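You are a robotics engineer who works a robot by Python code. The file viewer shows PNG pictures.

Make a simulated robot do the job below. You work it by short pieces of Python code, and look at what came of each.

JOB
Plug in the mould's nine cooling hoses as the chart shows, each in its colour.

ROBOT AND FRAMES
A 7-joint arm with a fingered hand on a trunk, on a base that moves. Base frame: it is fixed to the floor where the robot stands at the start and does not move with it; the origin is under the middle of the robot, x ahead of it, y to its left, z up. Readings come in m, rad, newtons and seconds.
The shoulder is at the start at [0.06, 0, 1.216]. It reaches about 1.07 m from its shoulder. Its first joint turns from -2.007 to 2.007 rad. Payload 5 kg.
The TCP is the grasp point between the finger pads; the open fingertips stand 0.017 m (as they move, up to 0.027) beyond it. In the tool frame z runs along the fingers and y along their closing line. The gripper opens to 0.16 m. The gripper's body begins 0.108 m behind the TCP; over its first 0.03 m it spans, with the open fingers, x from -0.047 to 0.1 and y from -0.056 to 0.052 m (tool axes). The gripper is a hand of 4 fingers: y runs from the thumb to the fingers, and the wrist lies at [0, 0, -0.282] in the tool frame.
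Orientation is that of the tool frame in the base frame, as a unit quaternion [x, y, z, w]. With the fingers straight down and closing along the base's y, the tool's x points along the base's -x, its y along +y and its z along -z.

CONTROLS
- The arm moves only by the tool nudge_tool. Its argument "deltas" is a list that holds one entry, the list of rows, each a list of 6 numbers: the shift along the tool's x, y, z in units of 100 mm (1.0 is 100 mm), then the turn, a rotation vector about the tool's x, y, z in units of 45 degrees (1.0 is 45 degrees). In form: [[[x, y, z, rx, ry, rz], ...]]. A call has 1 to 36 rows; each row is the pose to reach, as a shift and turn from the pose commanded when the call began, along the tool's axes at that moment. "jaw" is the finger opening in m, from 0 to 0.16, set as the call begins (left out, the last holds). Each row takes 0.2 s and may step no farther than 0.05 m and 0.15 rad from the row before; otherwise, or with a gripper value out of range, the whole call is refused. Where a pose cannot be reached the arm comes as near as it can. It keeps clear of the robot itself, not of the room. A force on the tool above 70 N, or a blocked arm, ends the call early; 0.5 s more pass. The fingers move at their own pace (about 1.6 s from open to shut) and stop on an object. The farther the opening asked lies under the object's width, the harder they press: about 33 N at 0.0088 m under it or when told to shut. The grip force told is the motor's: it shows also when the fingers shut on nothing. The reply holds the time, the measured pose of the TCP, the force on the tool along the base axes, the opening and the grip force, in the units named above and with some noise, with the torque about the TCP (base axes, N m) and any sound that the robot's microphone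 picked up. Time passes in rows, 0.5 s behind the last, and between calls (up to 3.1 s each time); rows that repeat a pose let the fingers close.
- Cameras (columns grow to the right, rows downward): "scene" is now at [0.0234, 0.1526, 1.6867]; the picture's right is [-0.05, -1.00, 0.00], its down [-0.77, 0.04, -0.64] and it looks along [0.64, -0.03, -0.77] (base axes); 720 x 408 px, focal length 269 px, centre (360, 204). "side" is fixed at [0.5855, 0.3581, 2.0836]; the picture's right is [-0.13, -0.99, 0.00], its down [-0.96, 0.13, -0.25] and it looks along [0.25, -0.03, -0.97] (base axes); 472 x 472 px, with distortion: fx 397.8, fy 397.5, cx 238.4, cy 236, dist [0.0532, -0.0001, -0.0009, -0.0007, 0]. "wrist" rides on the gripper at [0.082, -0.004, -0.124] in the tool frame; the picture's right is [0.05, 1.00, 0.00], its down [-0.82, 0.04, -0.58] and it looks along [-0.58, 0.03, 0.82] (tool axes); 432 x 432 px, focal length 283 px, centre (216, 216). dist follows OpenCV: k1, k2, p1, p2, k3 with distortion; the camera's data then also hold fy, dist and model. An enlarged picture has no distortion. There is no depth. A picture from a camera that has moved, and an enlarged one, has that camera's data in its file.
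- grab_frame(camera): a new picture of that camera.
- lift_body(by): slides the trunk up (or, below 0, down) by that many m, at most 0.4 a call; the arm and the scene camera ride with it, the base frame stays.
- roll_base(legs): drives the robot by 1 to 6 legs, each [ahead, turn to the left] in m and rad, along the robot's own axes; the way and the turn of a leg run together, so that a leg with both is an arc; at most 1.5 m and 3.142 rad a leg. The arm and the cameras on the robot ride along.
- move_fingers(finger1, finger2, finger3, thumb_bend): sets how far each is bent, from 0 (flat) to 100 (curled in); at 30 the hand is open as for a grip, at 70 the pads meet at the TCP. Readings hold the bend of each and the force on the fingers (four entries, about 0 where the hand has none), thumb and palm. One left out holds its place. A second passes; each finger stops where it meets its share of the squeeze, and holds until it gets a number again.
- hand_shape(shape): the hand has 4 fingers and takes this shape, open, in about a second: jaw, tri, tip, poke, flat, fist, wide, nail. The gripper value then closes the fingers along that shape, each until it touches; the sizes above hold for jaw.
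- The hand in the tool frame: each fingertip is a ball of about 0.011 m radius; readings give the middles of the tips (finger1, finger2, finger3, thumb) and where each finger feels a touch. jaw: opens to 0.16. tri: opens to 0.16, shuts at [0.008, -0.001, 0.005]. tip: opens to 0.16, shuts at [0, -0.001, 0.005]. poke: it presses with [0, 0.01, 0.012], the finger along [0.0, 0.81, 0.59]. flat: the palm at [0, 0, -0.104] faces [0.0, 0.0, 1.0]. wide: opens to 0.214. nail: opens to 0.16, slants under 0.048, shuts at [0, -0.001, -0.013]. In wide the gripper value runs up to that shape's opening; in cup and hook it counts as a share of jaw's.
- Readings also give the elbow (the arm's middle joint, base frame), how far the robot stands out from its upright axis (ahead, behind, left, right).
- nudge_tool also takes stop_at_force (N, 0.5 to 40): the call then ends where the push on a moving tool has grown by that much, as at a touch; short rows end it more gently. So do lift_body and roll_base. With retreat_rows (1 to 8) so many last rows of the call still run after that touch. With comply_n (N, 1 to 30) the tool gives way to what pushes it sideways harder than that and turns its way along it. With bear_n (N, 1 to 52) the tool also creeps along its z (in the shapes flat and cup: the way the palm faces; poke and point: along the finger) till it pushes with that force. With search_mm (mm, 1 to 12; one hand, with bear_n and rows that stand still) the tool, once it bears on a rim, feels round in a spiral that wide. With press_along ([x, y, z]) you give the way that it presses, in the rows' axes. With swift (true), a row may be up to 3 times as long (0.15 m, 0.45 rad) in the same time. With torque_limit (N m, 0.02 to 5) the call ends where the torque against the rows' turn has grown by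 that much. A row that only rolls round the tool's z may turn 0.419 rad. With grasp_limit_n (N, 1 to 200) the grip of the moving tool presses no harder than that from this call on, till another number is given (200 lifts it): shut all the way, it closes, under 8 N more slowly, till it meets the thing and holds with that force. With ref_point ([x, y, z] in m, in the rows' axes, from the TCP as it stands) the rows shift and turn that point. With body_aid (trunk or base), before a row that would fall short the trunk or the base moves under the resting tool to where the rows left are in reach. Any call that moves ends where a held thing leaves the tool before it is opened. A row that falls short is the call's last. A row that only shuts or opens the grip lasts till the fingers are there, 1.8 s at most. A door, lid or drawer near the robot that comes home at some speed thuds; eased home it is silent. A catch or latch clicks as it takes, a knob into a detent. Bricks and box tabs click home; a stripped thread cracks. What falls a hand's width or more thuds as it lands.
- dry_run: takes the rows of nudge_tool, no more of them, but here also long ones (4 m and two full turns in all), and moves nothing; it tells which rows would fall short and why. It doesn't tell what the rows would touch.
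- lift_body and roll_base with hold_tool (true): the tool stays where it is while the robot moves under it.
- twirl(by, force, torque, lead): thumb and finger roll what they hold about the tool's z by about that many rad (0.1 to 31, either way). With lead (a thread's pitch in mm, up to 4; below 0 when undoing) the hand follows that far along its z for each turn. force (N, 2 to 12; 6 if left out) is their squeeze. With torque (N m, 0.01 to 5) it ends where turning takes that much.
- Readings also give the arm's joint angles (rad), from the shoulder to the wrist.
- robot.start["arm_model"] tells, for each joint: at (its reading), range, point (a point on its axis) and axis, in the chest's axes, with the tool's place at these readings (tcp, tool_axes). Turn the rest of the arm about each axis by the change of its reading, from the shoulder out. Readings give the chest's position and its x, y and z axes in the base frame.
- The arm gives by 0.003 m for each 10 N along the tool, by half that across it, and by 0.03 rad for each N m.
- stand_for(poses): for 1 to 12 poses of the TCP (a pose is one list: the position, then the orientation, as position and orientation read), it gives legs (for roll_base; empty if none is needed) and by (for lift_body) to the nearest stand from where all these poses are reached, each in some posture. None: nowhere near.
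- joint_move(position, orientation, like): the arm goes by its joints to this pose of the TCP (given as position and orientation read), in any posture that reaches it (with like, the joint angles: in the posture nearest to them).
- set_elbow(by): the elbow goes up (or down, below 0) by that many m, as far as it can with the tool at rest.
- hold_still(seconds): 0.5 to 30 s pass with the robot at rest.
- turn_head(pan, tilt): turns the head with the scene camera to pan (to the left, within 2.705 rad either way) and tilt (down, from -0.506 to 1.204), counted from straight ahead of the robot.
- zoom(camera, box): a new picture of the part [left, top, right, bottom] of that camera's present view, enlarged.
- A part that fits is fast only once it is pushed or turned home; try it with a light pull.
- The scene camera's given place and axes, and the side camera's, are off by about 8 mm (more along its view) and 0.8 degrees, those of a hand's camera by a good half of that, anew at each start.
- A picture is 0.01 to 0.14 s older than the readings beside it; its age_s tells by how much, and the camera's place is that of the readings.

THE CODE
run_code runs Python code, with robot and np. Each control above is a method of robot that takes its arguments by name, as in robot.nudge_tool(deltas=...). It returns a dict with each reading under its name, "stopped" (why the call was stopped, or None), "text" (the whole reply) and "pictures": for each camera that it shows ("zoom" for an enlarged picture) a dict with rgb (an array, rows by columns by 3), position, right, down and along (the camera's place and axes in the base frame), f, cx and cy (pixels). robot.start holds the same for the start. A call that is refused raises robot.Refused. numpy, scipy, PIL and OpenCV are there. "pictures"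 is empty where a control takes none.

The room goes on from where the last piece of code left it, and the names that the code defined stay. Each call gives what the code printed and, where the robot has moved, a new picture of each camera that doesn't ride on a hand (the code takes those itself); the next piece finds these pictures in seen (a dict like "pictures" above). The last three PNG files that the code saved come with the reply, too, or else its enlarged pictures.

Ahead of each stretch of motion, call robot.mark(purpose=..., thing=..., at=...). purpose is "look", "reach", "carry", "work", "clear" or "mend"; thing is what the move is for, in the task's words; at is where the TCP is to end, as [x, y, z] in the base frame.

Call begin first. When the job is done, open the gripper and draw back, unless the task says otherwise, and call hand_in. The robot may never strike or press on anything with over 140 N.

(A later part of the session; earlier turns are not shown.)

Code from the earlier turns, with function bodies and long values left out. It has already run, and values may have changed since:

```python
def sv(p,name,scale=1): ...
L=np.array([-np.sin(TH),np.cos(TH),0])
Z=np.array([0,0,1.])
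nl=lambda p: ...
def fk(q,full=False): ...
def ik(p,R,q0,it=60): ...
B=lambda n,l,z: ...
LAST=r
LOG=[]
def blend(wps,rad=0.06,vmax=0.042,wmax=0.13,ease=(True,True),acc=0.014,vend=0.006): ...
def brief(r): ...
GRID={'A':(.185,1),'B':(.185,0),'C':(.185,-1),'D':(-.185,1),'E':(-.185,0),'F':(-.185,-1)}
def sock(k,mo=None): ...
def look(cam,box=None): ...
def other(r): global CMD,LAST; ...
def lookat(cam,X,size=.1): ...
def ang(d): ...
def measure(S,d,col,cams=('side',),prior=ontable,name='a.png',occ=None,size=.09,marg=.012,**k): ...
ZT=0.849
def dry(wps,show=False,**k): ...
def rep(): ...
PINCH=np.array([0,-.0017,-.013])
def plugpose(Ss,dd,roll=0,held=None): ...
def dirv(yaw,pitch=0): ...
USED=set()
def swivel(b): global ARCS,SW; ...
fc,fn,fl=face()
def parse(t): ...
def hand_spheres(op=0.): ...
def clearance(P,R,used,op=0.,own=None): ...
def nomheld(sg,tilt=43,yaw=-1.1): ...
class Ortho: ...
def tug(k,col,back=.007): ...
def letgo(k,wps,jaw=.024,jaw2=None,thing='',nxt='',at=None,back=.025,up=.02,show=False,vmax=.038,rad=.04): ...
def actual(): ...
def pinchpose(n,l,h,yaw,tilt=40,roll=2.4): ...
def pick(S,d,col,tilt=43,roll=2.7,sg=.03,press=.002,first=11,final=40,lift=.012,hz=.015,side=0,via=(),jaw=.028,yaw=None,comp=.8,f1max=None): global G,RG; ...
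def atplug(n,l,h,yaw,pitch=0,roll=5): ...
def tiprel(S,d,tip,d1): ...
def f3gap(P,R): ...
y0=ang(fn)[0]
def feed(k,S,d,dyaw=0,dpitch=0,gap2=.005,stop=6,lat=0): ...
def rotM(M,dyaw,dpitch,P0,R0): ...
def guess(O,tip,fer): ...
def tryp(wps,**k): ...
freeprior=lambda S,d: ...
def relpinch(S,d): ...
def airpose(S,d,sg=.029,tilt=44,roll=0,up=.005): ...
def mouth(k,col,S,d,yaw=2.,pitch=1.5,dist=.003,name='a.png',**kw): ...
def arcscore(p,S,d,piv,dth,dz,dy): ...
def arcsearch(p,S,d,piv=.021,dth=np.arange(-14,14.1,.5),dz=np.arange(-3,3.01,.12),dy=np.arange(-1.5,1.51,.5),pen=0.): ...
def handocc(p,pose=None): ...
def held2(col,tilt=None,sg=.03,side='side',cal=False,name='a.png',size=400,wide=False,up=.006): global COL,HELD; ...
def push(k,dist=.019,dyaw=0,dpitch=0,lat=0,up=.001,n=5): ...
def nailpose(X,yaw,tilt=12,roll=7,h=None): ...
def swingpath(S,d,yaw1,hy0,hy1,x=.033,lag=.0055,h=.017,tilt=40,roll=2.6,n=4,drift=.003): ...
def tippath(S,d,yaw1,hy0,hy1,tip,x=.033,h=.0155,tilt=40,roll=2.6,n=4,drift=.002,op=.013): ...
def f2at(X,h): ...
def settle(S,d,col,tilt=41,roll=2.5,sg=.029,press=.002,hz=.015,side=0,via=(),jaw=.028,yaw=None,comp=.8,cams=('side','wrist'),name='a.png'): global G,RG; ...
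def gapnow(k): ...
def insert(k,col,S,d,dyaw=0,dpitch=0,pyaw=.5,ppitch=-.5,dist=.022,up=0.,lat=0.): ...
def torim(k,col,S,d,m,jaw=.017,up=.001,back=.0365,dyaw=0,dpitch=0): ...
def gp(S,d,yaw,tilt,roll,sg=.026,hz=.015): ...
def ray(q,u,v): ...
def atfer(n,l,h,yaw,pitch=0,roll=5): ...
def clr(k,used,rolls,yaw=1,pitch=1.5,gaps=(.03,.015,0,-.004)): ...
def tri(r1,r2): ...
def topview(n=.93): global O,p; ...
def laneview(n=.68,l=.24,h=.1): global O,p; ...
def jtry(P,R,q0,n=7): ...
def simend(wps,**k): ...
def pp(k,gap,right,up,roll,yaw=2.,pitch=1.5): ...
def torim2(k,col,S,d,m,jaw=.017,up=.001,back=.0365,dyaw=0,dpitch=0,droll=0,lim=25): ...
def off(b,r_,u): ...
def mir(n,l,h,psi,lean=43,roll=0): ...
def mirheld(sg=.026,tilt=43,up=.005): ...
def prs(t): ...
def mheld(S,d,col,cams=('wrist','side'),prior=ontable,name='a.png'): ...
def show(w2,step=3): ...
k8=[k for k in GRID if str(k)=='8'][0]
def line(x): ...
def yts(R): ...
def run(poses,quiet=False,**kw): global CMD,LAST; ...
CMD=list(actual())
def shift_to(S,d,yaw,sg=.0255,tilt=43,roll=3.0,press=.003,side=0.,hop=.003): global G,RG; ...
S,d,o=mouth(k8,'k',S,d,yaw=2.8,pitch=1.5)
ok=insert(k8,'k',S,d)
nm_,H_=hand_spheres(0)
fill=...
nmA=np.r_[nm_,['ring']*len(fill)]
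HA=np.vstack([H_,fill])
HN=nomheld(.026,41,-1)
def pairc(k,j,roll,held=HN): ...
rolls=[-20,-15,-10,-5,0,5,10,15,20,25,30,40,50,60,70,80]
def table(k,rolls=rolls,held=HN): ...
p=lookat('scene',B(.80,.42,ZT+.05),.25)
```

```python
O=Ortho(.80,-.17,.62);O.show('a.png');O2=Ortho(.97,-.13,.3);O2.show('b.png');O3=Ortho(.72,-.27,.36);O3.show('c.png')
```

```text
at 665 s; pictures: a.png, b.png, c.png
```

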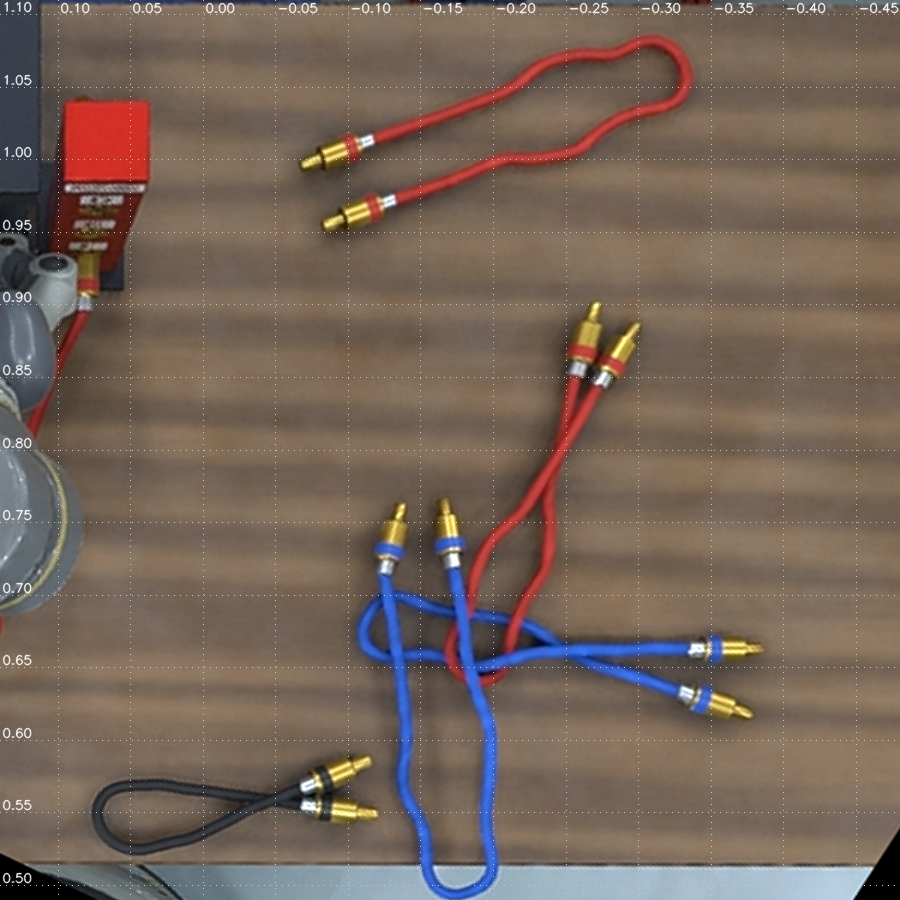

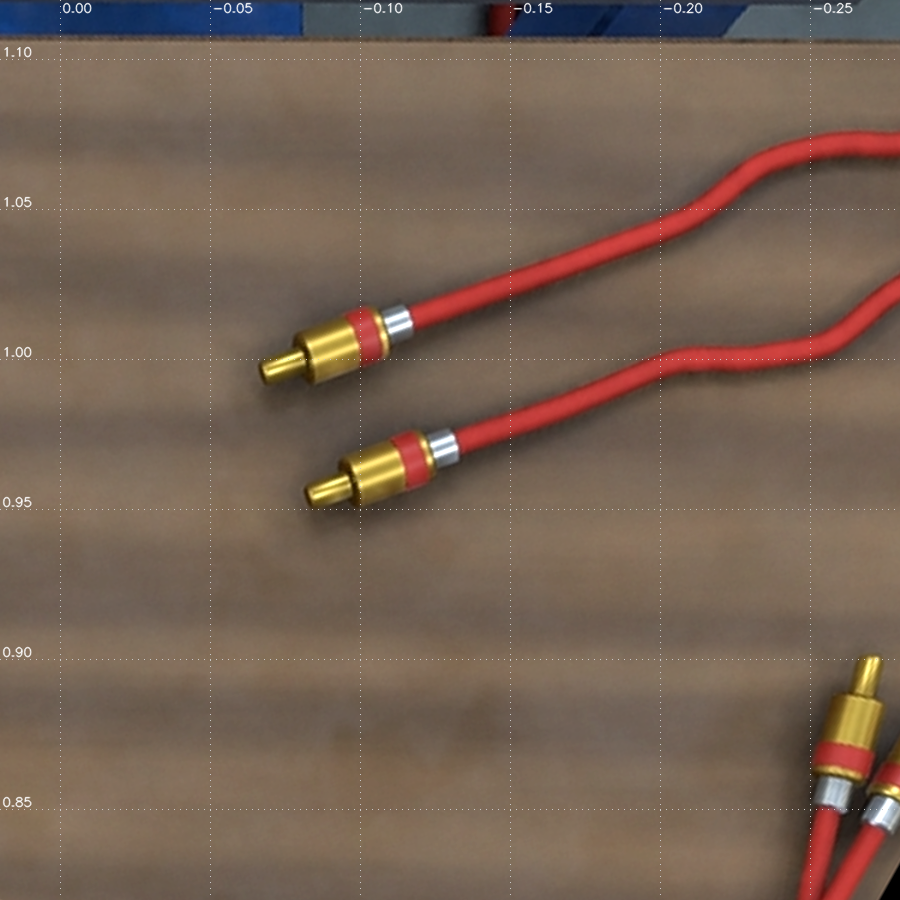

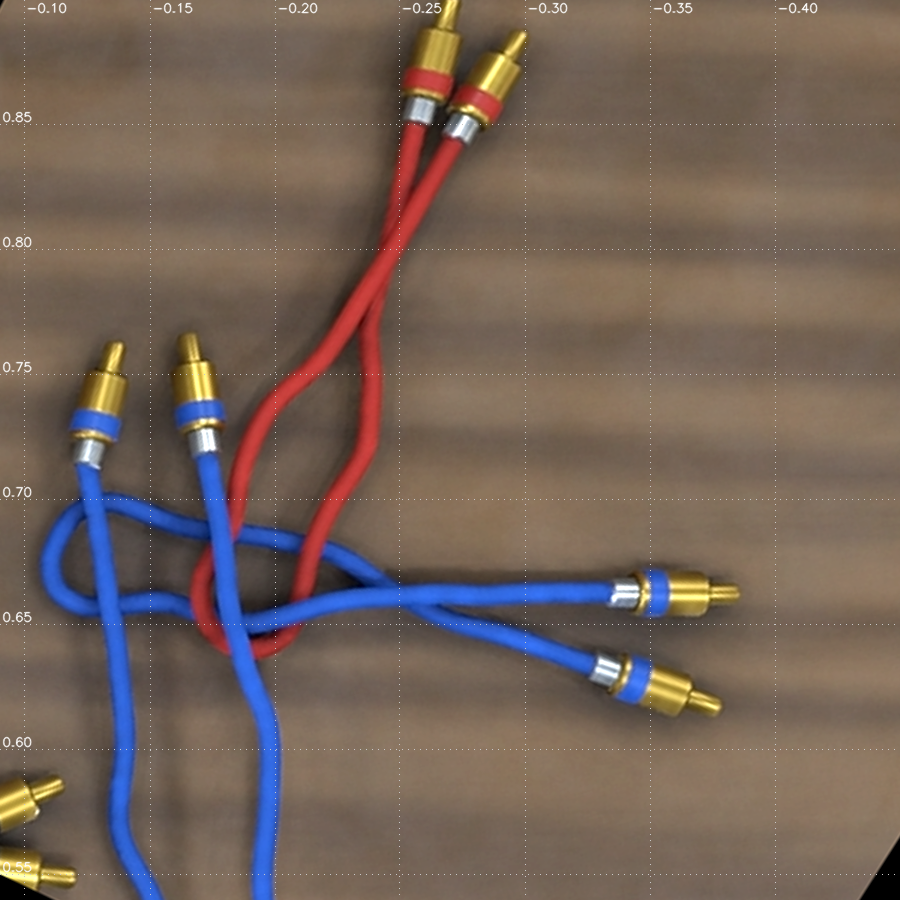

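```python
swivel(False)
Sb,db=guess(O3,(117,342),(87,466));Sb,db,im=measure(Sb,db,'b',name='a.png');db=dirv(ang(db)[0],0)
Sb2,db2=guess(O3,(188,333),(205,453));Sb2,db2,im=measure(Sb2,db2,'b',name=None)
Gb,Rb=gp(Sb,db,ang(db)[0],43,0,sg=.024,hz=.027)
wp=[pinchpose(.76,.12,.20,0,42,3),pinchpose(.70,-.08,.14,-12,43,2),(Gb+Z*.04-db*.01,Rb)]
show([(CMD[0]-fn*.03+Z*.015,CMD[1])]+wp)
r=letgo(k8,wp,jaw=.024,thing='black hose 11-8',nxt='blue hose C-1, first plug',at=Gb,back=.03,up=.025);rep()
p=lookat('scene',B(.82,.30,ZT+.06),.36);sv(p,'b.png');O=Ortho(.78,.36,.42);O.show('c.png')
```

```text
plug [ 0.7501 -0.133   0.8574] (-13.3, -2.5) 445
plug [ 0.7545 -0.1669  0.8558] (6.7, -9.0) 401
[0.914 0.183 0.979] [-1.    1.74 -1.29  1.84 -0.25 -1.26  0.67  0.  ]
[0.822 0.148 1.018] [-1.07  1.64 -1.25  2.17 -0.15 -1.46  0.59  0.  ]
[0.752 0.066 1.023] [-0.94  1.61 -1.2   2.35 -0.02 -1.66  0.49  0.  ]
[ 0.718 -0.049  0.988] [-0.66  1.69 -1.13  2.31  0.12 -1.77  0.43  0.  ]
[ 0.724 -0.118  0.917] [-0.51  1.84 -1.08  2.11  0.2  -1.69  0.38  0.  ]
[ 0.726 -0.125  0.907] [-0.5   1.86 -1.07  2.08  0.21 -1.66  0.37  0.  ]
14 every row is in reach
t 670.4 nl [ 0.7192 -0.1269  0.9033] err [-6.9258 -2.0979 -3.2797] F [-0.3  0.1  0.8] T [ 0.02 -0.03 -0.01] gap 0.025 grip 0.0 q [-0.5   1.87 -1.06  2.09  0.22 -1.67  0.37]  
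 pinch z 0.9136 ff [0.0, 0.0, 0.1, 0.0, 0.0, 0.1] touch None tips [[30.2, 124.9, -14.9], [-0.4, 23.1, -12.0], [-30.3, 123.4, -12.6], [0.3, -25.1, -13.7]]
at 670 s; pictures: scene, side, a.png, b.png, c.png
```

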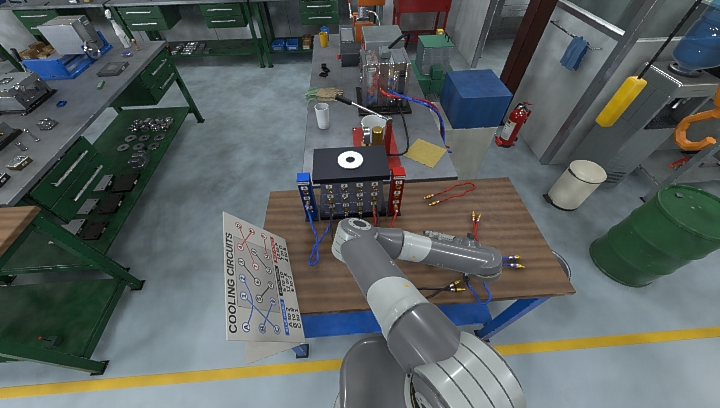

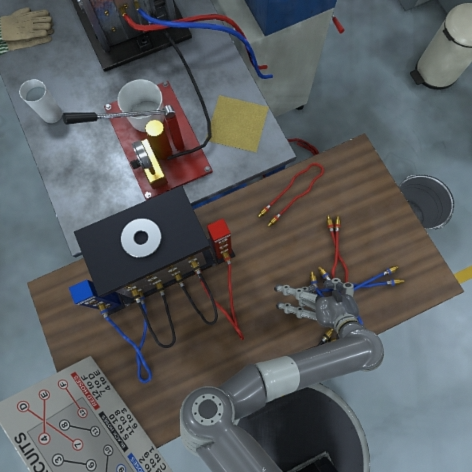

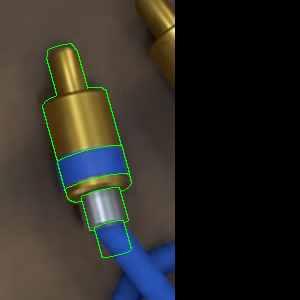

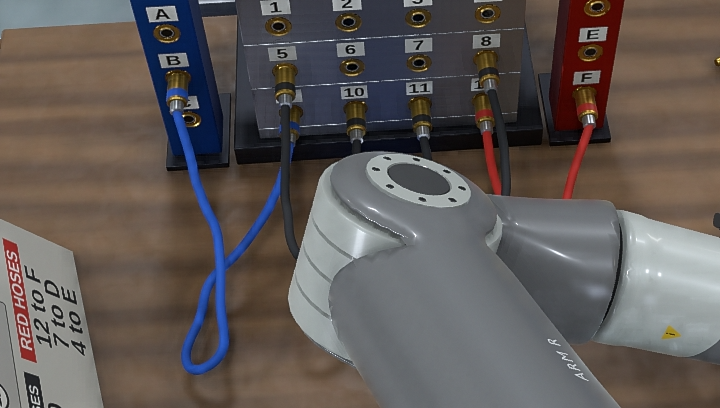

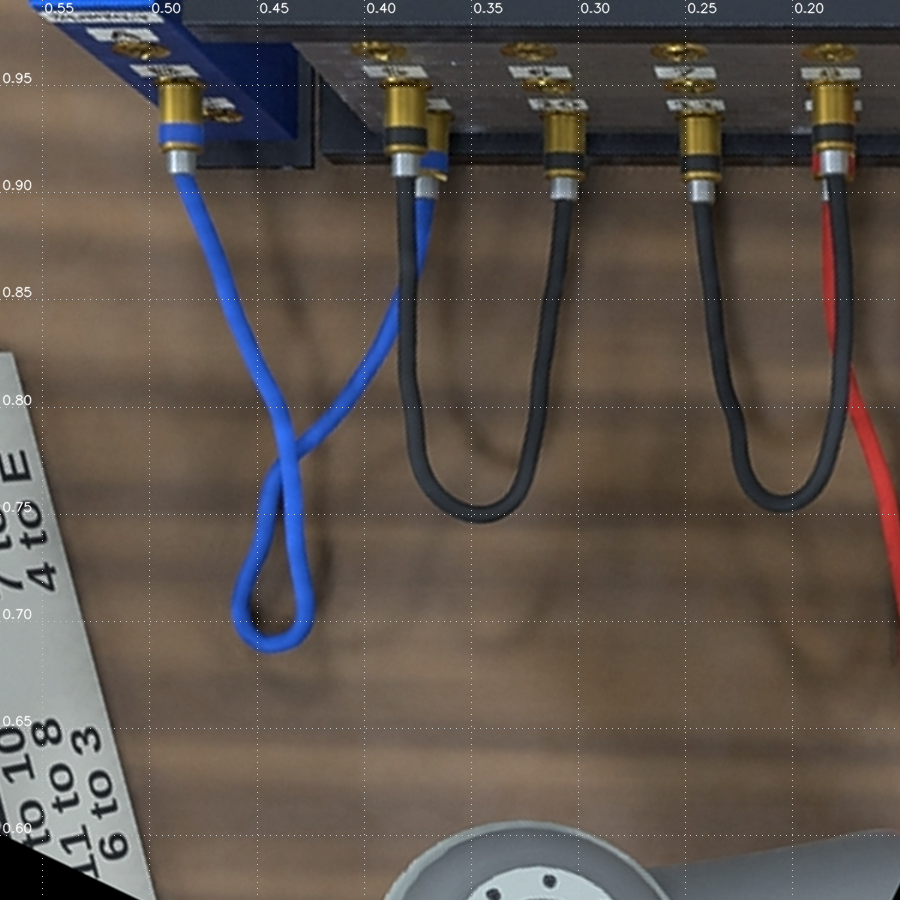

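```python
import inspect
p=look('side');sv(p,'a.png',2)
p=look('scene');sv(p,'b.png',1.6)
p=look('wrist');sv(p,'c.png',2)
print(nl(CMD[0]),yts(CMD[1]),nl(actual()[0]))
```

```text
[ 0.7261 -0.1249  0.9066] (np.float64(-13.3), np.float64(43.0), np.float64(-0.0)) [ 0.7196 -0.1262  0.9039]
at 670 s; pictures: a.png, b.png, c.png
```

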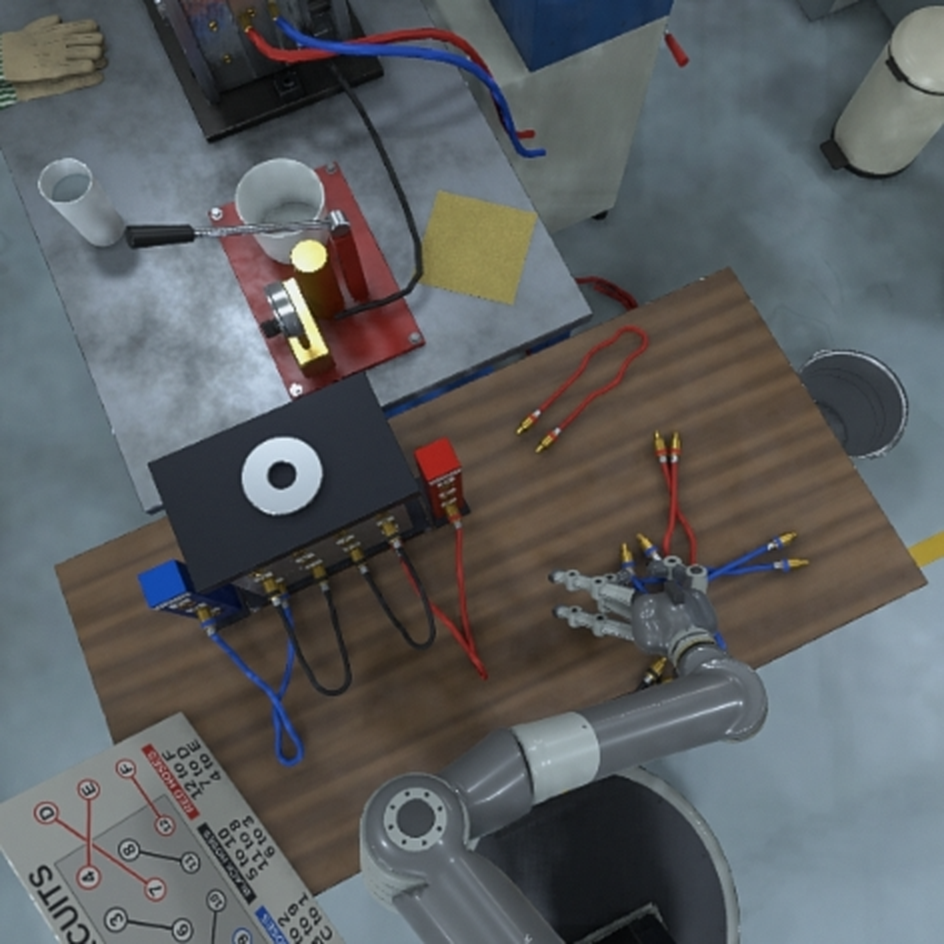

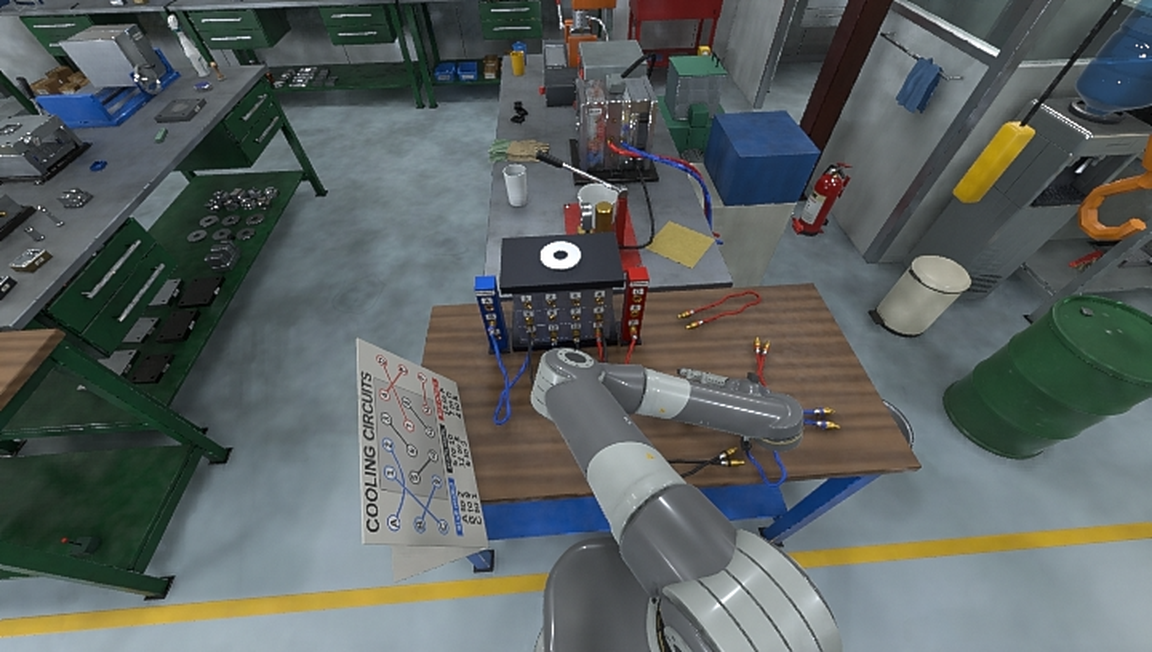

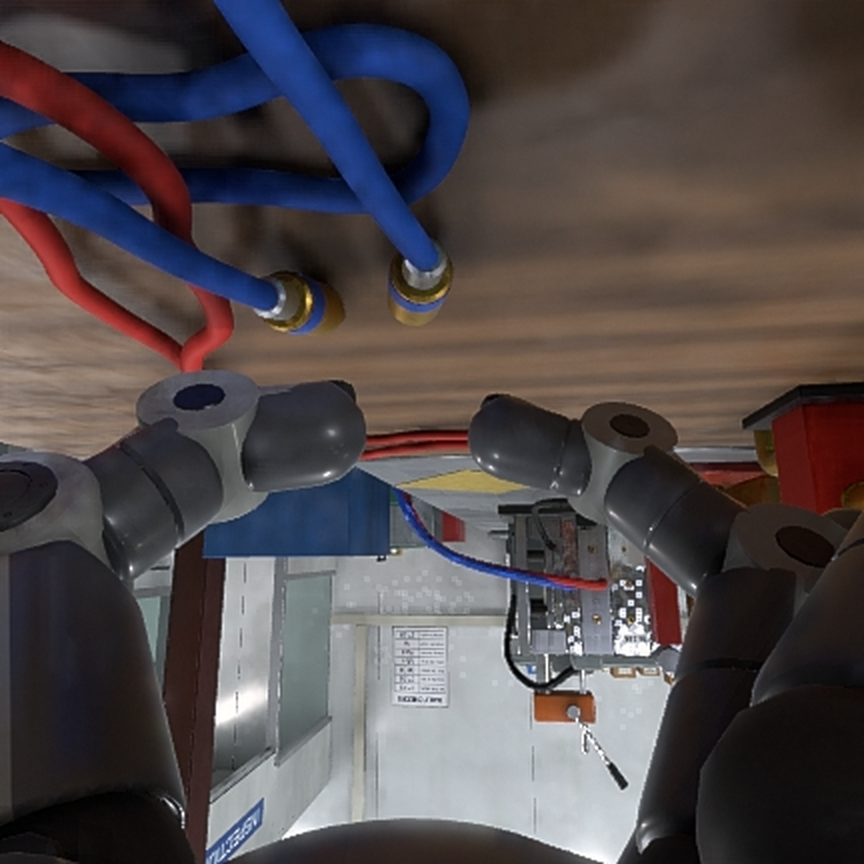

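```python
def nullpath(P,R,q0,n=60,step=.05,sgn=1):
    c=np.array(LAST['chest position']);Rc=np.array(LAST['chest axes']).T
    q,e=ik(Rc.T@(P-c),Rc.T@R,np.array(q0));out=[];prev=None
    for i in range(n):
        pp_,RR,pts,axs=fk(q,True)
        J=np.vstack([np.cross(axs,pp_-pts).T,0.3*axs.T]);v=np.linalg.svd(J)[2][-1]
        if prev is None: v=v*sgn*np.sign(v[0])
        elif v@prev<0: v=-v
        prev=v;out.append((q.copy(),c+Rc@pts[3],e))
        q,e=ik(Rc.T@(P-c),Rc.T@R,q+v*step)
    return out
for sgn in (1,):
    for q,el,e in nullpath(CMD[0],CMD[1],LAST['joint angles'],n=100,sgn=sgn)[::6]: print(q.round(2),nl(el).round(3),round(e,4))
print(nl(np.array(LAST['elbow'])))
for t in LOG[-400::12]:
    import re
    m=re.search(r'position: (\[.*?\]).*joint angles: (\[.*?\])\nelbow: (\[.*?\])',t,re.S)
    if m: print(nl(np.array(eval(m[1]))).round(2),m[2],nl(np.array(eval(m[3]))).round(2))
```

```text
[-0.51  1.87 -1.07  2.08  0.22 -1.67  0.37] [0.564 0.279 1.233] 0.0001
[-0.41  1.72 -0.99  2.08  0.12 -1.6   0.18] [0.589 0.254 1.286] 0.0002
[-0.31  1.58 -0.9   2.08  0.03 -1.52 -0.02] [0.605 0.222 1.336] 0.0
[-0.2   1.45 -0.8   2.08 -0.05 -1.43 -0.21] [0.612 0.182 1.382] 0.0
[-0.08  1.34 -0.68  2.08 -0.12 -1.34 -0.4 ] [0.611 0.137 1.422] 0.0
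[ 0.05  1.25 -0.56  2.08 -0.18 -1.24 -0.59] [0.602 0.09  1.454] 0.0
[ 0.2   1.18 -0.42  2.08 -0.22 -1.15 -0.77] [0.586 0.043 1.479] 0.0
[ 0.35  1.13 -0.27  2.08 -0.24 -1.06 -0.96] [ 0.564 -0.004  1.495] 0.0
[ 0.51  1.1  -0.12  2.08 -0.25 -0.97 -1.14] [ 0.538 -0.048  1.504] 0.0
[ 0.67  1.09  0.03  2.08 -0.24 -0.9  -1.33] [ 0.509 -0.089  1.507] 0.0002
[ 0.82  1.11  0.18  2.08 -0.2  -0.83 -1.53] [ 0.477 -0.127  1.502] 0.0002
[ 0.96  1.14  0.32  2.08 -0.15 -0.77 -1.74] [ 0.443 -0.16   1.491] 0.0002
[ 1.09  1.19  0.44  2.08 -0.08 -0.72 -1.96] [ 0.409 -0.188  1.475] 0.0002
[ 1.21  1.25  0.56  2.08  0.01 -0.69 -2.18] [ 0.374 -0.211  1.454] 0.0001
[ 1.32  1.32  0.66  2.08  0.12 -0.68 -2.41] [ 0.34  -0.229  1.429] 0.0001
[ 1.42  1.4   0.75  2.08  0.23 -0.68 -2.63] [ 0.307 -0.242  1.4  ] 0.0001
[ 1.51  1.5   0.84  2.08  0.35 -0.69 -2.86] [ 0.274 -0.249  1.366] 0.0002
[0.5633 0.2759 1.2319]
[0.8  0.36 1.15] [-0.182, 0.857, 0.353, 0.916, -0.871, 2.142, -0.335] [0.54 0.21 1.44]
[ 0.73 -0.1   1.  ] [0.586, 0.838, -0.087, 2.136, -0.82, -0.747, -1.094] [ 0.48 -0.04  1.59]
[ 0.79 -0.44  0.88] [0.843, 1.55, -0.382, 0.618, -1.712, -1.157, 0.195] [ 0.47 -0.17  1.29]
[ 0.77 -0.37  0.91] [0.567, 1.328, -0.553, 0.984, -1.861, -1.134, 0.26] [ 0.53 -0.09  1.38]
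[ 0.78 -0.37  0.89] [0.85, 1.41, -0.255, 0.956, -1.553, -1.206, -0.093] [ 0.47 -0.16  1.34]
[ 0.78 -0.37  0.89] [0.841, 1.403, -0.264, 0.972, -1.543, -1.196, -0.11] [ 0.47 -0.16  1.34]
[ 0.79 -0.39  0.89] [0.84, 1.524, -0.335, 0.649, -1.658, -1.356, 0.271] [ 0.47 -0.16  1.3 ]
[ 0.78 -0.37  0.86] [0.874, 1.517, -0.251, 0.822, -1.545, -1.236, -0.065] [ 0.47 -0.17  1.3 ]
[ 0.78 -0.37  0.87] [0.843, 1.447, -0.278, 0.916, -1.529, -1.234, -0.101] [ 0.47 -0.16  1.32]
[ 0.81 -0.27  1.37] [0.874, 0.553, -0.072, 1.808, -1.016, -1.267, -0.403] [ 0.37 -0.05  1.69]
[0.9  0.36 0.91] [-0.08, 1.253, 0.4, 1.628, 0.84, -0.663, -2.089] [0.6  0.18 1.47]
[0.81 0.19 0.86] [0.429, 1.375, 0.433, 1.946, 0.197, -0.915, -1.833] [ 0.58 -0.01  1.42]
[0.8  0.09 0.89] [0.986, 1.414, 0.703, 1.798, -0.485, 0.014, -2.56] [ 0.46 -0.17  1.41]
[0.89 0.3  0.91] [0.178, 1.237, 0.469, 1.751, 0.426, -0.548, -1.806] [0.6  0.08 1.47]
[0.88 0.36 0.97] [-0.227, 1.016, 0.192, 1.791, 0.668, -0.464, -1.698] [0.57 0.22 1.55]
[0.56 0.19 0.86] [0.195, 1.194, 0.494, 2.246, 1.358, -0.862, -0.365] [0.6  0.08 1.48]
[ 0.82 -0.03  1.44] [0.52, -0.047, 0.283, 2.265, 0.358, -0.267, -1.632] [0.25 0.13 1.76]
[0.89 0.19 0.91] [0.435, 1.283, 0.436, 1.801, -0.108, -0.665, -1.433] [ 0.58 -0.01  1.45]
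[0.91 0.08 0.91] [0.305, 1.215, 0.061, 1.689, -0.637, -0.735, -0.731] [0.59 0.02 1.47]
[0.83 0.2  1.02] [0.293, 0.932, 0.152, 2.044, -0.782, -0.785, -0.607] [0.55 0.04 1.58]
[0.8  0.23 1.  ] [0.628, 1.072, 0.586, 2.089, -0.483, -0.463, -1.381] [ 0.52 -0.06  1.53]
[0.85 0.23 0.94] [-0.468, 1.049, -0.29, 1.929, 0.03, -0.494, -0.881] [0.55 0.28 1.53]
[0.9  0.24 0.91] [-0.496, 1.206, -0.34, 1.747, 0.051, -0.532, -0.93] [0.56 0.3  1.48]
[0.6  0.25 0.86] [-0.611, 1.48, -0.534, 1.367, -1.979, -1.534, 1.52] [0.56 0.34 1.37]
[0.69 0.23 0.86] [-1.021, 1.456, -0.567, 1.545, -0.175, 0.838, 0.635] [0.45 0.45 1.38]
[0.68 0.22 0.87] [-1.026, 1.456, -0.597, 1.527, -0.141, 0.911, 0.579] [0.45 0.45 1.38]
[0.68 0.26 0.95] [-0.829, 0.944, -0.431, 1.962, 0.014, 0.456, 0.567] [0.47 0.37 1.56]
[0.9  0.18 0.97] [-1.031, 1.747, -1.258, 1.901, -0.213, -1.251, 0.651] [0.46 0.44 1.28]
at 670 s; pictures: none, as the robot has not moved
```

```python
robot.mark(purpose='reach',thing='blue hose C-1, first plug',at=Gb.tolist())
r=other(robot.set_elbow(by=.23));brief(r);print(r['joint angles'],nl(np.array(r['elbow'])))
print(nl(CMD[0]),yts(CMD[1]),nl(actual()[0]),yts(actual()[1]))
O=Ortho(.70,-.15,.2);O.show('b.png')
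Sb,db,im=measure(Sb,db,'b',cams=('side','wrist'),occ=handocc)
sv(look('wrist'),'c.png',2)
```

```text
t 672.9 nl [ 0.7186 -0.1242  0.904 ] err [-7.5156  0.6173 -2.5797] F [-0.7  0.5 -0.5] T [-0.01 -0.02  0.01] gap 0.025 grip 0.1 q [ 0.11  1.22 -0.51  2.1  -0.18 -1.22 -0.65]  
[0.11, 1.223, -0.508, 2.096, -0.185, -1.216, -0.653] [0.5982 0.0725 1.4584]
[ 0.7261 -0.1249  0.9066] (np.float64(-13.3), np.float64(43.0), np.float64(-0.0)) [ 0.7189 -0.1251  0.9033] (np.float64(-13.8), np.float64(42.8), np.float64(-0.0))
plug [ 0.7494 -0.1328  0.8583] (-14.1, -8.1) 1024
at 673 s; pictures: scene, side, b.png, a.png, c.png
```

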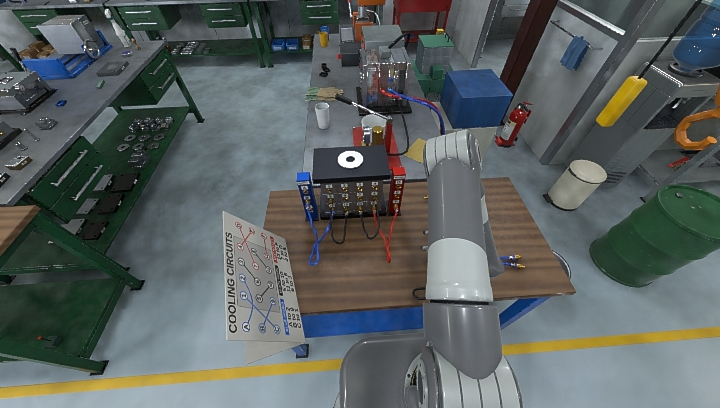

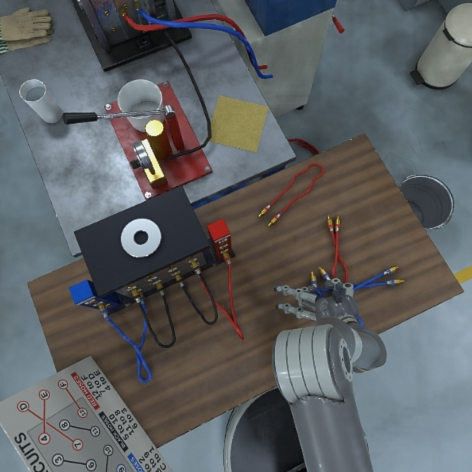

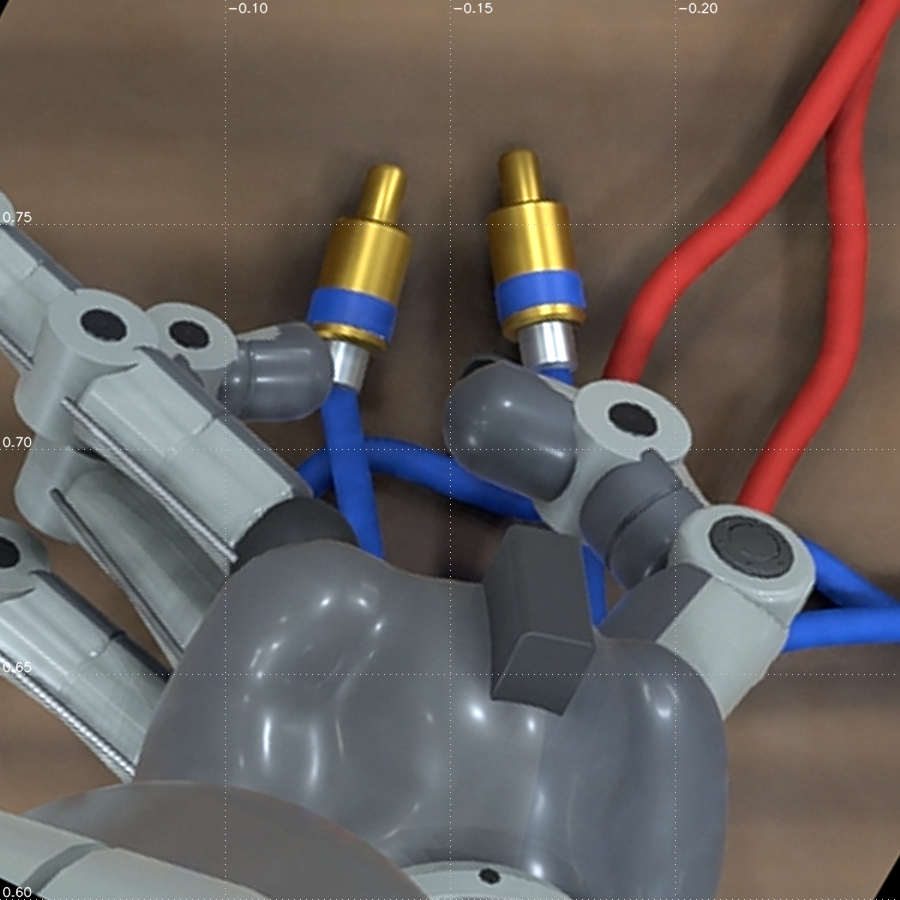

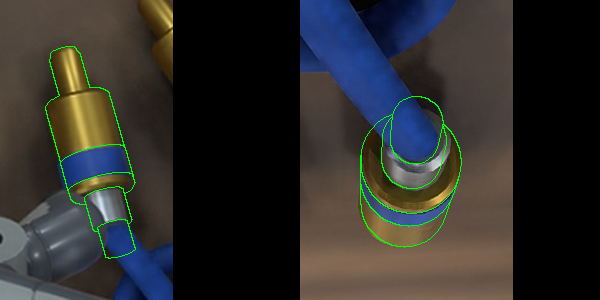

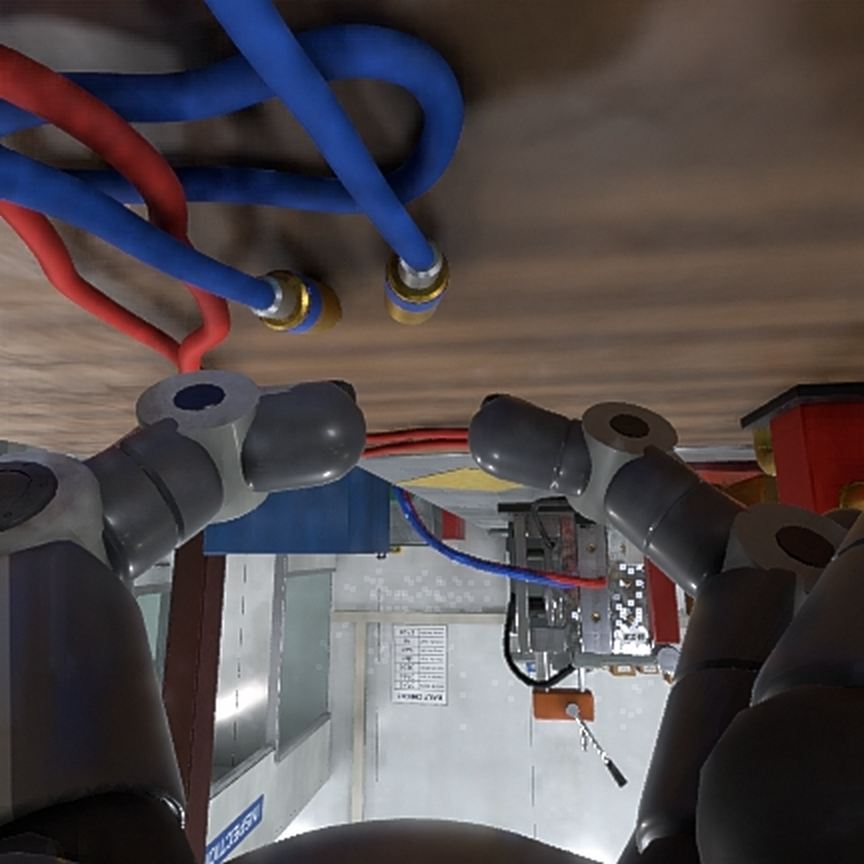

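```python
import re
Pa,Ra=actual();CMD=[Pa+Z*.0015,CMD[1]]
def capd(P,R,op,caps):
    nm,H=hand_spheres(op);X=P+H[:,:3]@R.T;res=[]
    for name,a,b,rad in caps:
        t=np.clip((X-a)@(b-a)/((b-a)@(b-a)),0,1);dd=np.linalg.norm(X-a-t[:,None]*(b-a),axis=1)-rad-H[:,3];i=dd.argmin();res.append((name,str(nm[i]),round(dd[i]*1e3,1)))
    i=(X[:,2]-H[:,3]).argmin();res.append(('bench',str(nm[i]),round((X[i,2]-H[i,3]-ZT)*1e3,1)))
    return res
S2=B(.7545,-.167,ZT+.0093);d2=dirv(7,-5)
caps=[('body2',S2-d2*.004,S2-d2*.023,.0095),('fer2',S2-d2*.027,S2-d2*.037,.006),('hose2',S2-d2*.037,B(.67,-.181,ZT+.022),.0042),('red',B(.725,-.192,ZT+.005),B(.69,-.185,ZT+.013),.0042)]
for hz in (.027,.024,.021):
  for roll in (-3,0,3):
    G_,R_=gp(Sb,db,-13,43,roll,sg=.026,hz=hz);print(hz,roll,capd(G_,R_,.007,caps))
for dl in (.01,.02,.025,.03):
  for yaw in (-5,5,15):
    G_,R_=gp(Sb+L*dl,db,yaw,43,3,sg=.026,hz=.0162);print(dl,yaw,capd(G_,R_,.009,caps))
```

```text
0.027 -3 [('body2', 'th', np.float64(5.0)), ('fer2', 'th', np.float64(2.2)), ('hose2', 'th', np.float64(1.9)), ('red', 'th', np.float64(12.9)), ('bench', 'f1', np.float64(-4.0))]
0.027 0 [('body2', 'th', np.float64(3.8)), ('fer2', 'th', np.float64(0.2)), ('hose2', 'th', np.float64(-0.4)), ('red', 'th', np.float64(10.8)), ('bench', 'f1', np.float64(2.6))]
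0.027 3 [('body2', 'th', np.float64(2.6)), ('fer2', 'th', np.float64(-1.8)), ('hose2', 'th', np.float64(-2.8)), ('red', 'th', np.float64(8.5)), ('bench', 'f1', np.float64(9.2))]
0.024 -3 [('body2', 'th', np.float64(3.1)), ('fer2', 'th', np.float64(-0.6)), ('hose2', 'th', np.float64(-1.0)), ('red', 'th', np.float64(10.6)), ('bench', 'f1', np.float64(-7.0))]
0.024 0 [('body2', 'th', np.float64(2.0)), ('fer2', 'th', np.float64(-2.5)), ('hose2', 'th', np.float64(-3.3)), ('red', 'th', np.float64(8.4)), ('bench', 'f1', np.float64(-0.4))]
0.024 3 [('body2', 'th', np.float64(0.8)), ('fer2', 'th', np.float64(-4.4)), ('hose2', 'th', np.float64(-5.6)), ('red', 'th', np.float64(6.0)), ('bench', 'f1', np.float64(6.2))]
0.021 -3 [('body2', 'th', np.float64(1.3)), ('fer2', 'th', np.float64(-3.2)), ('hose2', 'th', np.float64(-3.8)), ('red', 'th', np.float64(8.3)), ('bench', 'f1', np.float64(-10.0))]
0.021 0 [('body2', 'th', np.float64(0.3)), ('fer2', 'th', np.float64(-5.1)), ('hose2', 'th', np.float64(-6.2)), ('red', 'th', np.float64(6.0)), ('bench', 'f1', np.float64(-3.4))]
0.021 3 [('body2', 'th', np.float64(-0.7)), ('fer2', 'th', np.float64(-6.9)), ('hose2', 'th', np.float64(-8.5)), ('red', 'th', np.float64(3.6)), ('bench', 'f1', np.float64(3.2))]
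0.01 -5 [('body2', 'th', np.float64(-5.2)), ('fer2', 'th', np.float64(-9.6)), ('hose2', 'th', np.float64(-8.2)), ('red', 'th', np.float64(4.1)), ('bench', 'f1', np.float64(-1.6))]
0.01 5 [('body2', 'th', np.float64(-11.8)), ('fer2', 'th', np.float64(-10.6)), ('hose2', 'th', np.float64(-7.7)), ('red', 'th', np.float64(5.8)), ('bench', 'f1', np.float64(-1.6))]
0.01 15 [('body2', 'th', np.float64(-13.7)), ('fer2', 'th', np.float64(-9.6)), ('hose2', 'th', np.float64(-2.6)), ('red', 'th', np.float64(8.4)), ('bench', 'f1', np.float64(-1.6))]
0.02 -5 [('body2', 'th', np.float64(0.4)), ('fer2', 'th', np.float64(-1.6)), ('hose2', 'th', np.float64(-1.4)), ('red', 'th', np.float64(8.9)), ('bench', 'f1', np.float64(-1.6))]
0.02 5 [('body2', 'th', np.float64(-4.8)), ('fer2', 'th', np.float64(-4.3)), ('hose2', 'th', np.float64(-2.6)), ('red', 'th', np.float64(10.3)), ('bench', 'f1', np.float64(-1.6))]
0.02 15 [('body2', 'th', np.float64(-7.8)), ('fer2', 'th', np.float64(-4.4)), ('hose2', 'th', np.float64(-0.3)), ('red', 'th', np.float64(12.9)), ('bench', 'f1', np.float64(-1.6))]
0.025 -5 [('body2', 'th', np.float64(4.2)), ('fer2', 'th', np.float64(2.3)), ('hose2', 'th', np.float64(1.9)), ('red', 'th', np.float64(11.6)), ('bench', 'f1', np.float64(-1.6))]
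0.025 5 [('body2', 'th', np.float64(-1.1)), ('fer2', 'th', np.float64(-1.2)), ('hose2', 'th', np.float64(0.4)), ('red', 'th', np.float64(12.5)), ('bench', 'f1', np.float64(-1.6))]
0.025 15 [('body2', 'th', np.float64(-4.6)), ('fer2', 'th', np.float64(-1.6)), ('hose2', 'th', np.float64(1.6)), ('red', 'th', np.float64(15.1)), ('bench', 'f1', np.float64(-1.6))]
0.03 -5 [('body2', 'th', np.float64(8.2)), ('fer2', 'th', np.float64(6.4)), ('hose2', 'th', np.float64(5.3)), ('red', 'th', np.float64(14.6)), ('bench', 'f1', np.float64(-1.6))]
0.03 5 [('body2', 'th', np.float64(2.5)), ('fer2', 'th', np.float64(2.1)), ('hose2', 'th', np.float64(3.5)), ('red', 'th', np.float64(14.8)), ('bench', 'f1', np.float64(-1.6))]
0.03 15 [('body2', 'th', np.float64(-1.3)), ('fer2', 'th', np.float64(1.3)), ('hose2', 'th', np.float64(3.8)), ('red', 'th', np.float64(17.3)), ('bench', 'f1', np.float64(-1.6))]
at 673 s; pictures: none, as the robot has not moved
```

```python
swivel(False)
w=[gp(Sb,db,-13,43,0,sg=.026,hz=.0275),gp(Sb+L*.014,db,-9,43,1,sg=.026,hz=.0245),gp(Sb+L*.028,db,-3,43,2.5,sg=.026,hz=.0205),gp(Sb+L*.042,db,2,43,3,sg=.026,hz=.020)]
r=run(dry(w,rad=.004,vmax=.012,wmax=.08),stop_at_force=10);rep()
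O=Ortho(.72,-.11,.2);O.show('b.png');sv(look('wrist'),'c.png',2)
```

```text
t 676.6 nl [ 0.733  -0.0834  0.8611] err [-0.1434 -2.1101  1.3794] F [-1.2 -3.1  7.9] T [-0.41  0.09 -0.06] gap 0.0244 grip 0.1 q [ 0.15  1.34 -0.49  1.96 -0.35 -1.32 -0.67]  
 pinch z 0.8701 ff [0.0, 0.1, 0.0, 0.0, 0.1, 0.0] touch None tips [[30.2, 124.9, -14.9], [-0.4, 23.1, -12.0], [-30.3, 123.4, -12.6], [-0.8, -25.4, -13.9]]
at 677 s; pictures: scene, side, b.png, c.png
```

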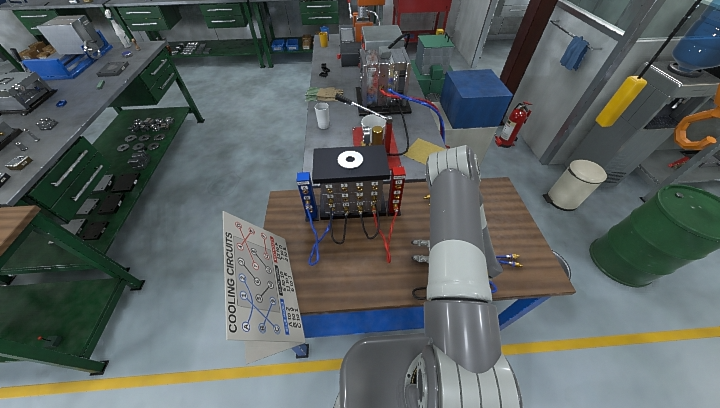

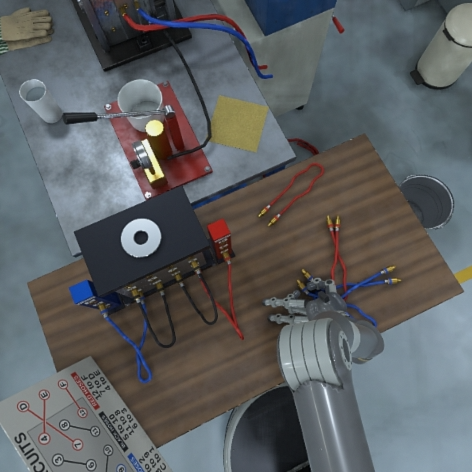

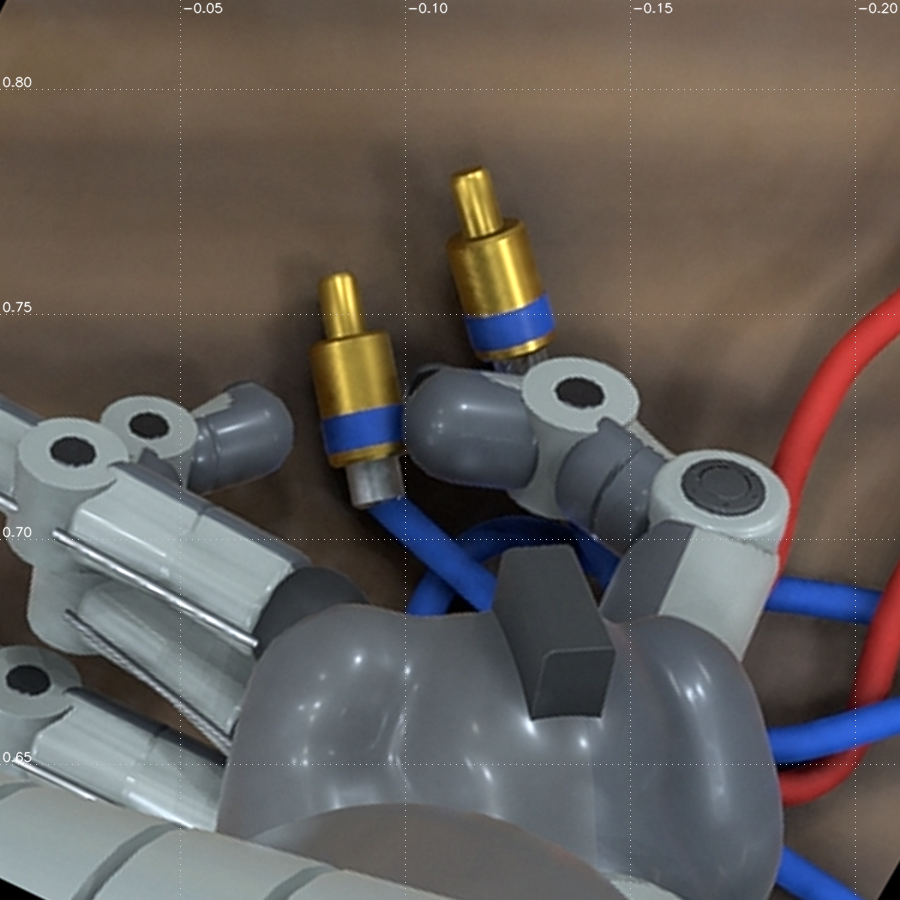

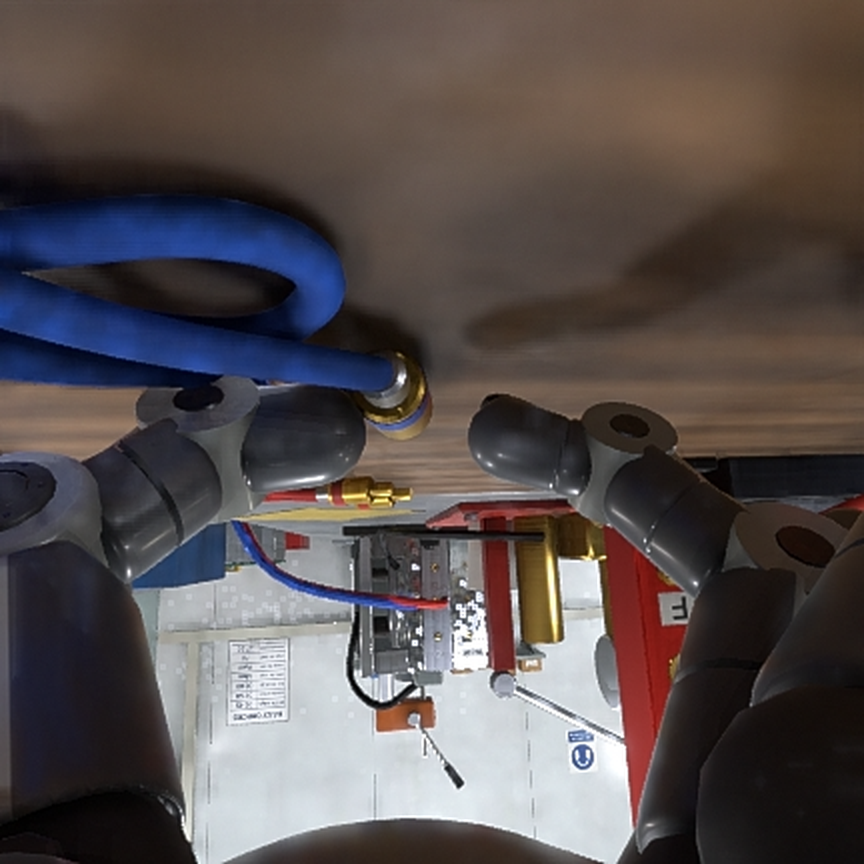

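```python
S,d=guess(O,(337,272),(376,503));swivel(True)
S,d,im=measure(S,d,'b',cams=('side','wrist'),occ=handocc);relpinch(S,d)
sv(lookat('wrist',S-d*.02,.12),'c.png')
```

```text
plug [ 0.7451 -0.0869  0.8578] (10.6, -3.6) 818
pinch back 20.7 left 4.3 up 11.2 | tilt 46.6 yaw 6.7
at 677 s; pictures: a.png, c.png
```

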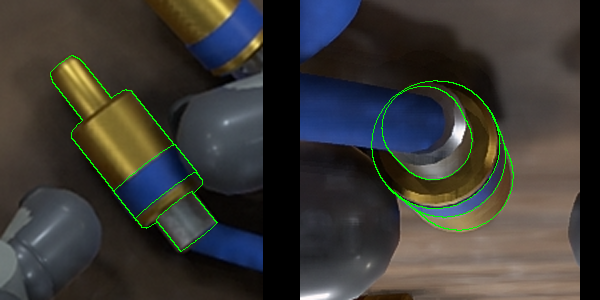

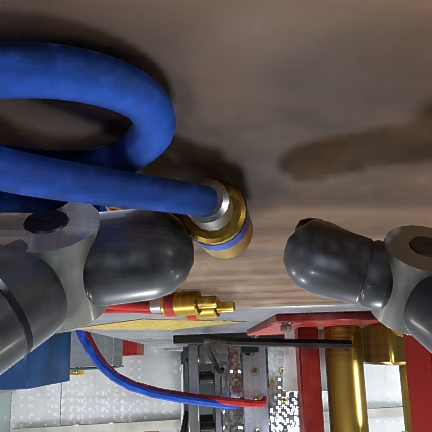

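```python
y=np.cross(Z,d);y/=np.linalg.norm(y)
P1,R1=rotM(CMD[0]+CMD[1]@PINCH,4,0,CMD[0],CMD[1])
G,RG=P1-d*.0035-y*.0035-Z*.0005,R1
r=run(blend([tuple(CMD),(G,RG)],vmax=.004));rep()
r=run([tuple(CMD)],jaw=0.0,grasp_limit_n=11);rep()
O=Ortho(.72,-.11,.2);O.show('b.png');sv(lookat('wrist',S-d*.02,.12),'c.png')
```

```text
t 677.6 nl [ 0.7291 -0.0847  0.8603] err [-0.9886  0.1139  0.8585] F [-0.3 -0.   6.4] T [-0.31  0.1  -0.02] gap 0.0237 grip 0.0 q [ 0.17  1.35 -0.51  1.93 -0.41 -1.35 -0.66]  
 pinch z 0.8717 ff [0.0, 0.0, 0.1, 0.0, 0.0, 0.0] touch None tips [[30.2, 124.9, -14.9], [-0.4, 23.1, -12.0], [-30.3, 123.4, -12.6], [0.3, -23.8, -14.3]]
t 679.4 nl [ 0.7292 -0.0852  0.8608] err [-0.9529 -0.4235  1.3585] F [-0.5 -1.5  8.7] T [0.06 0.19 0.11] gap 0.0078 grip 10.9 q [ 0.17  1.35 -0.51  1.93 -0.42 -1.36 -0.65]  
 pinch z 0.8719 ff [2.9, 9.1, 0.0, 0.0, 9.2, 0.0] touch [[0.0362, 0.1156, -0.0026], [0.0029, 0.0055, -0.0014], None, [0.0057, -0.0119, -0.0021]] tips [[30.2, 117.1, -8.7], [-0.5, 11.6, -12.8], [-29.8, 109.8, -3.6], [0.3, -21.1, -13.5]]
at 679 s; pictures: scene, side, b.png, c.png
```

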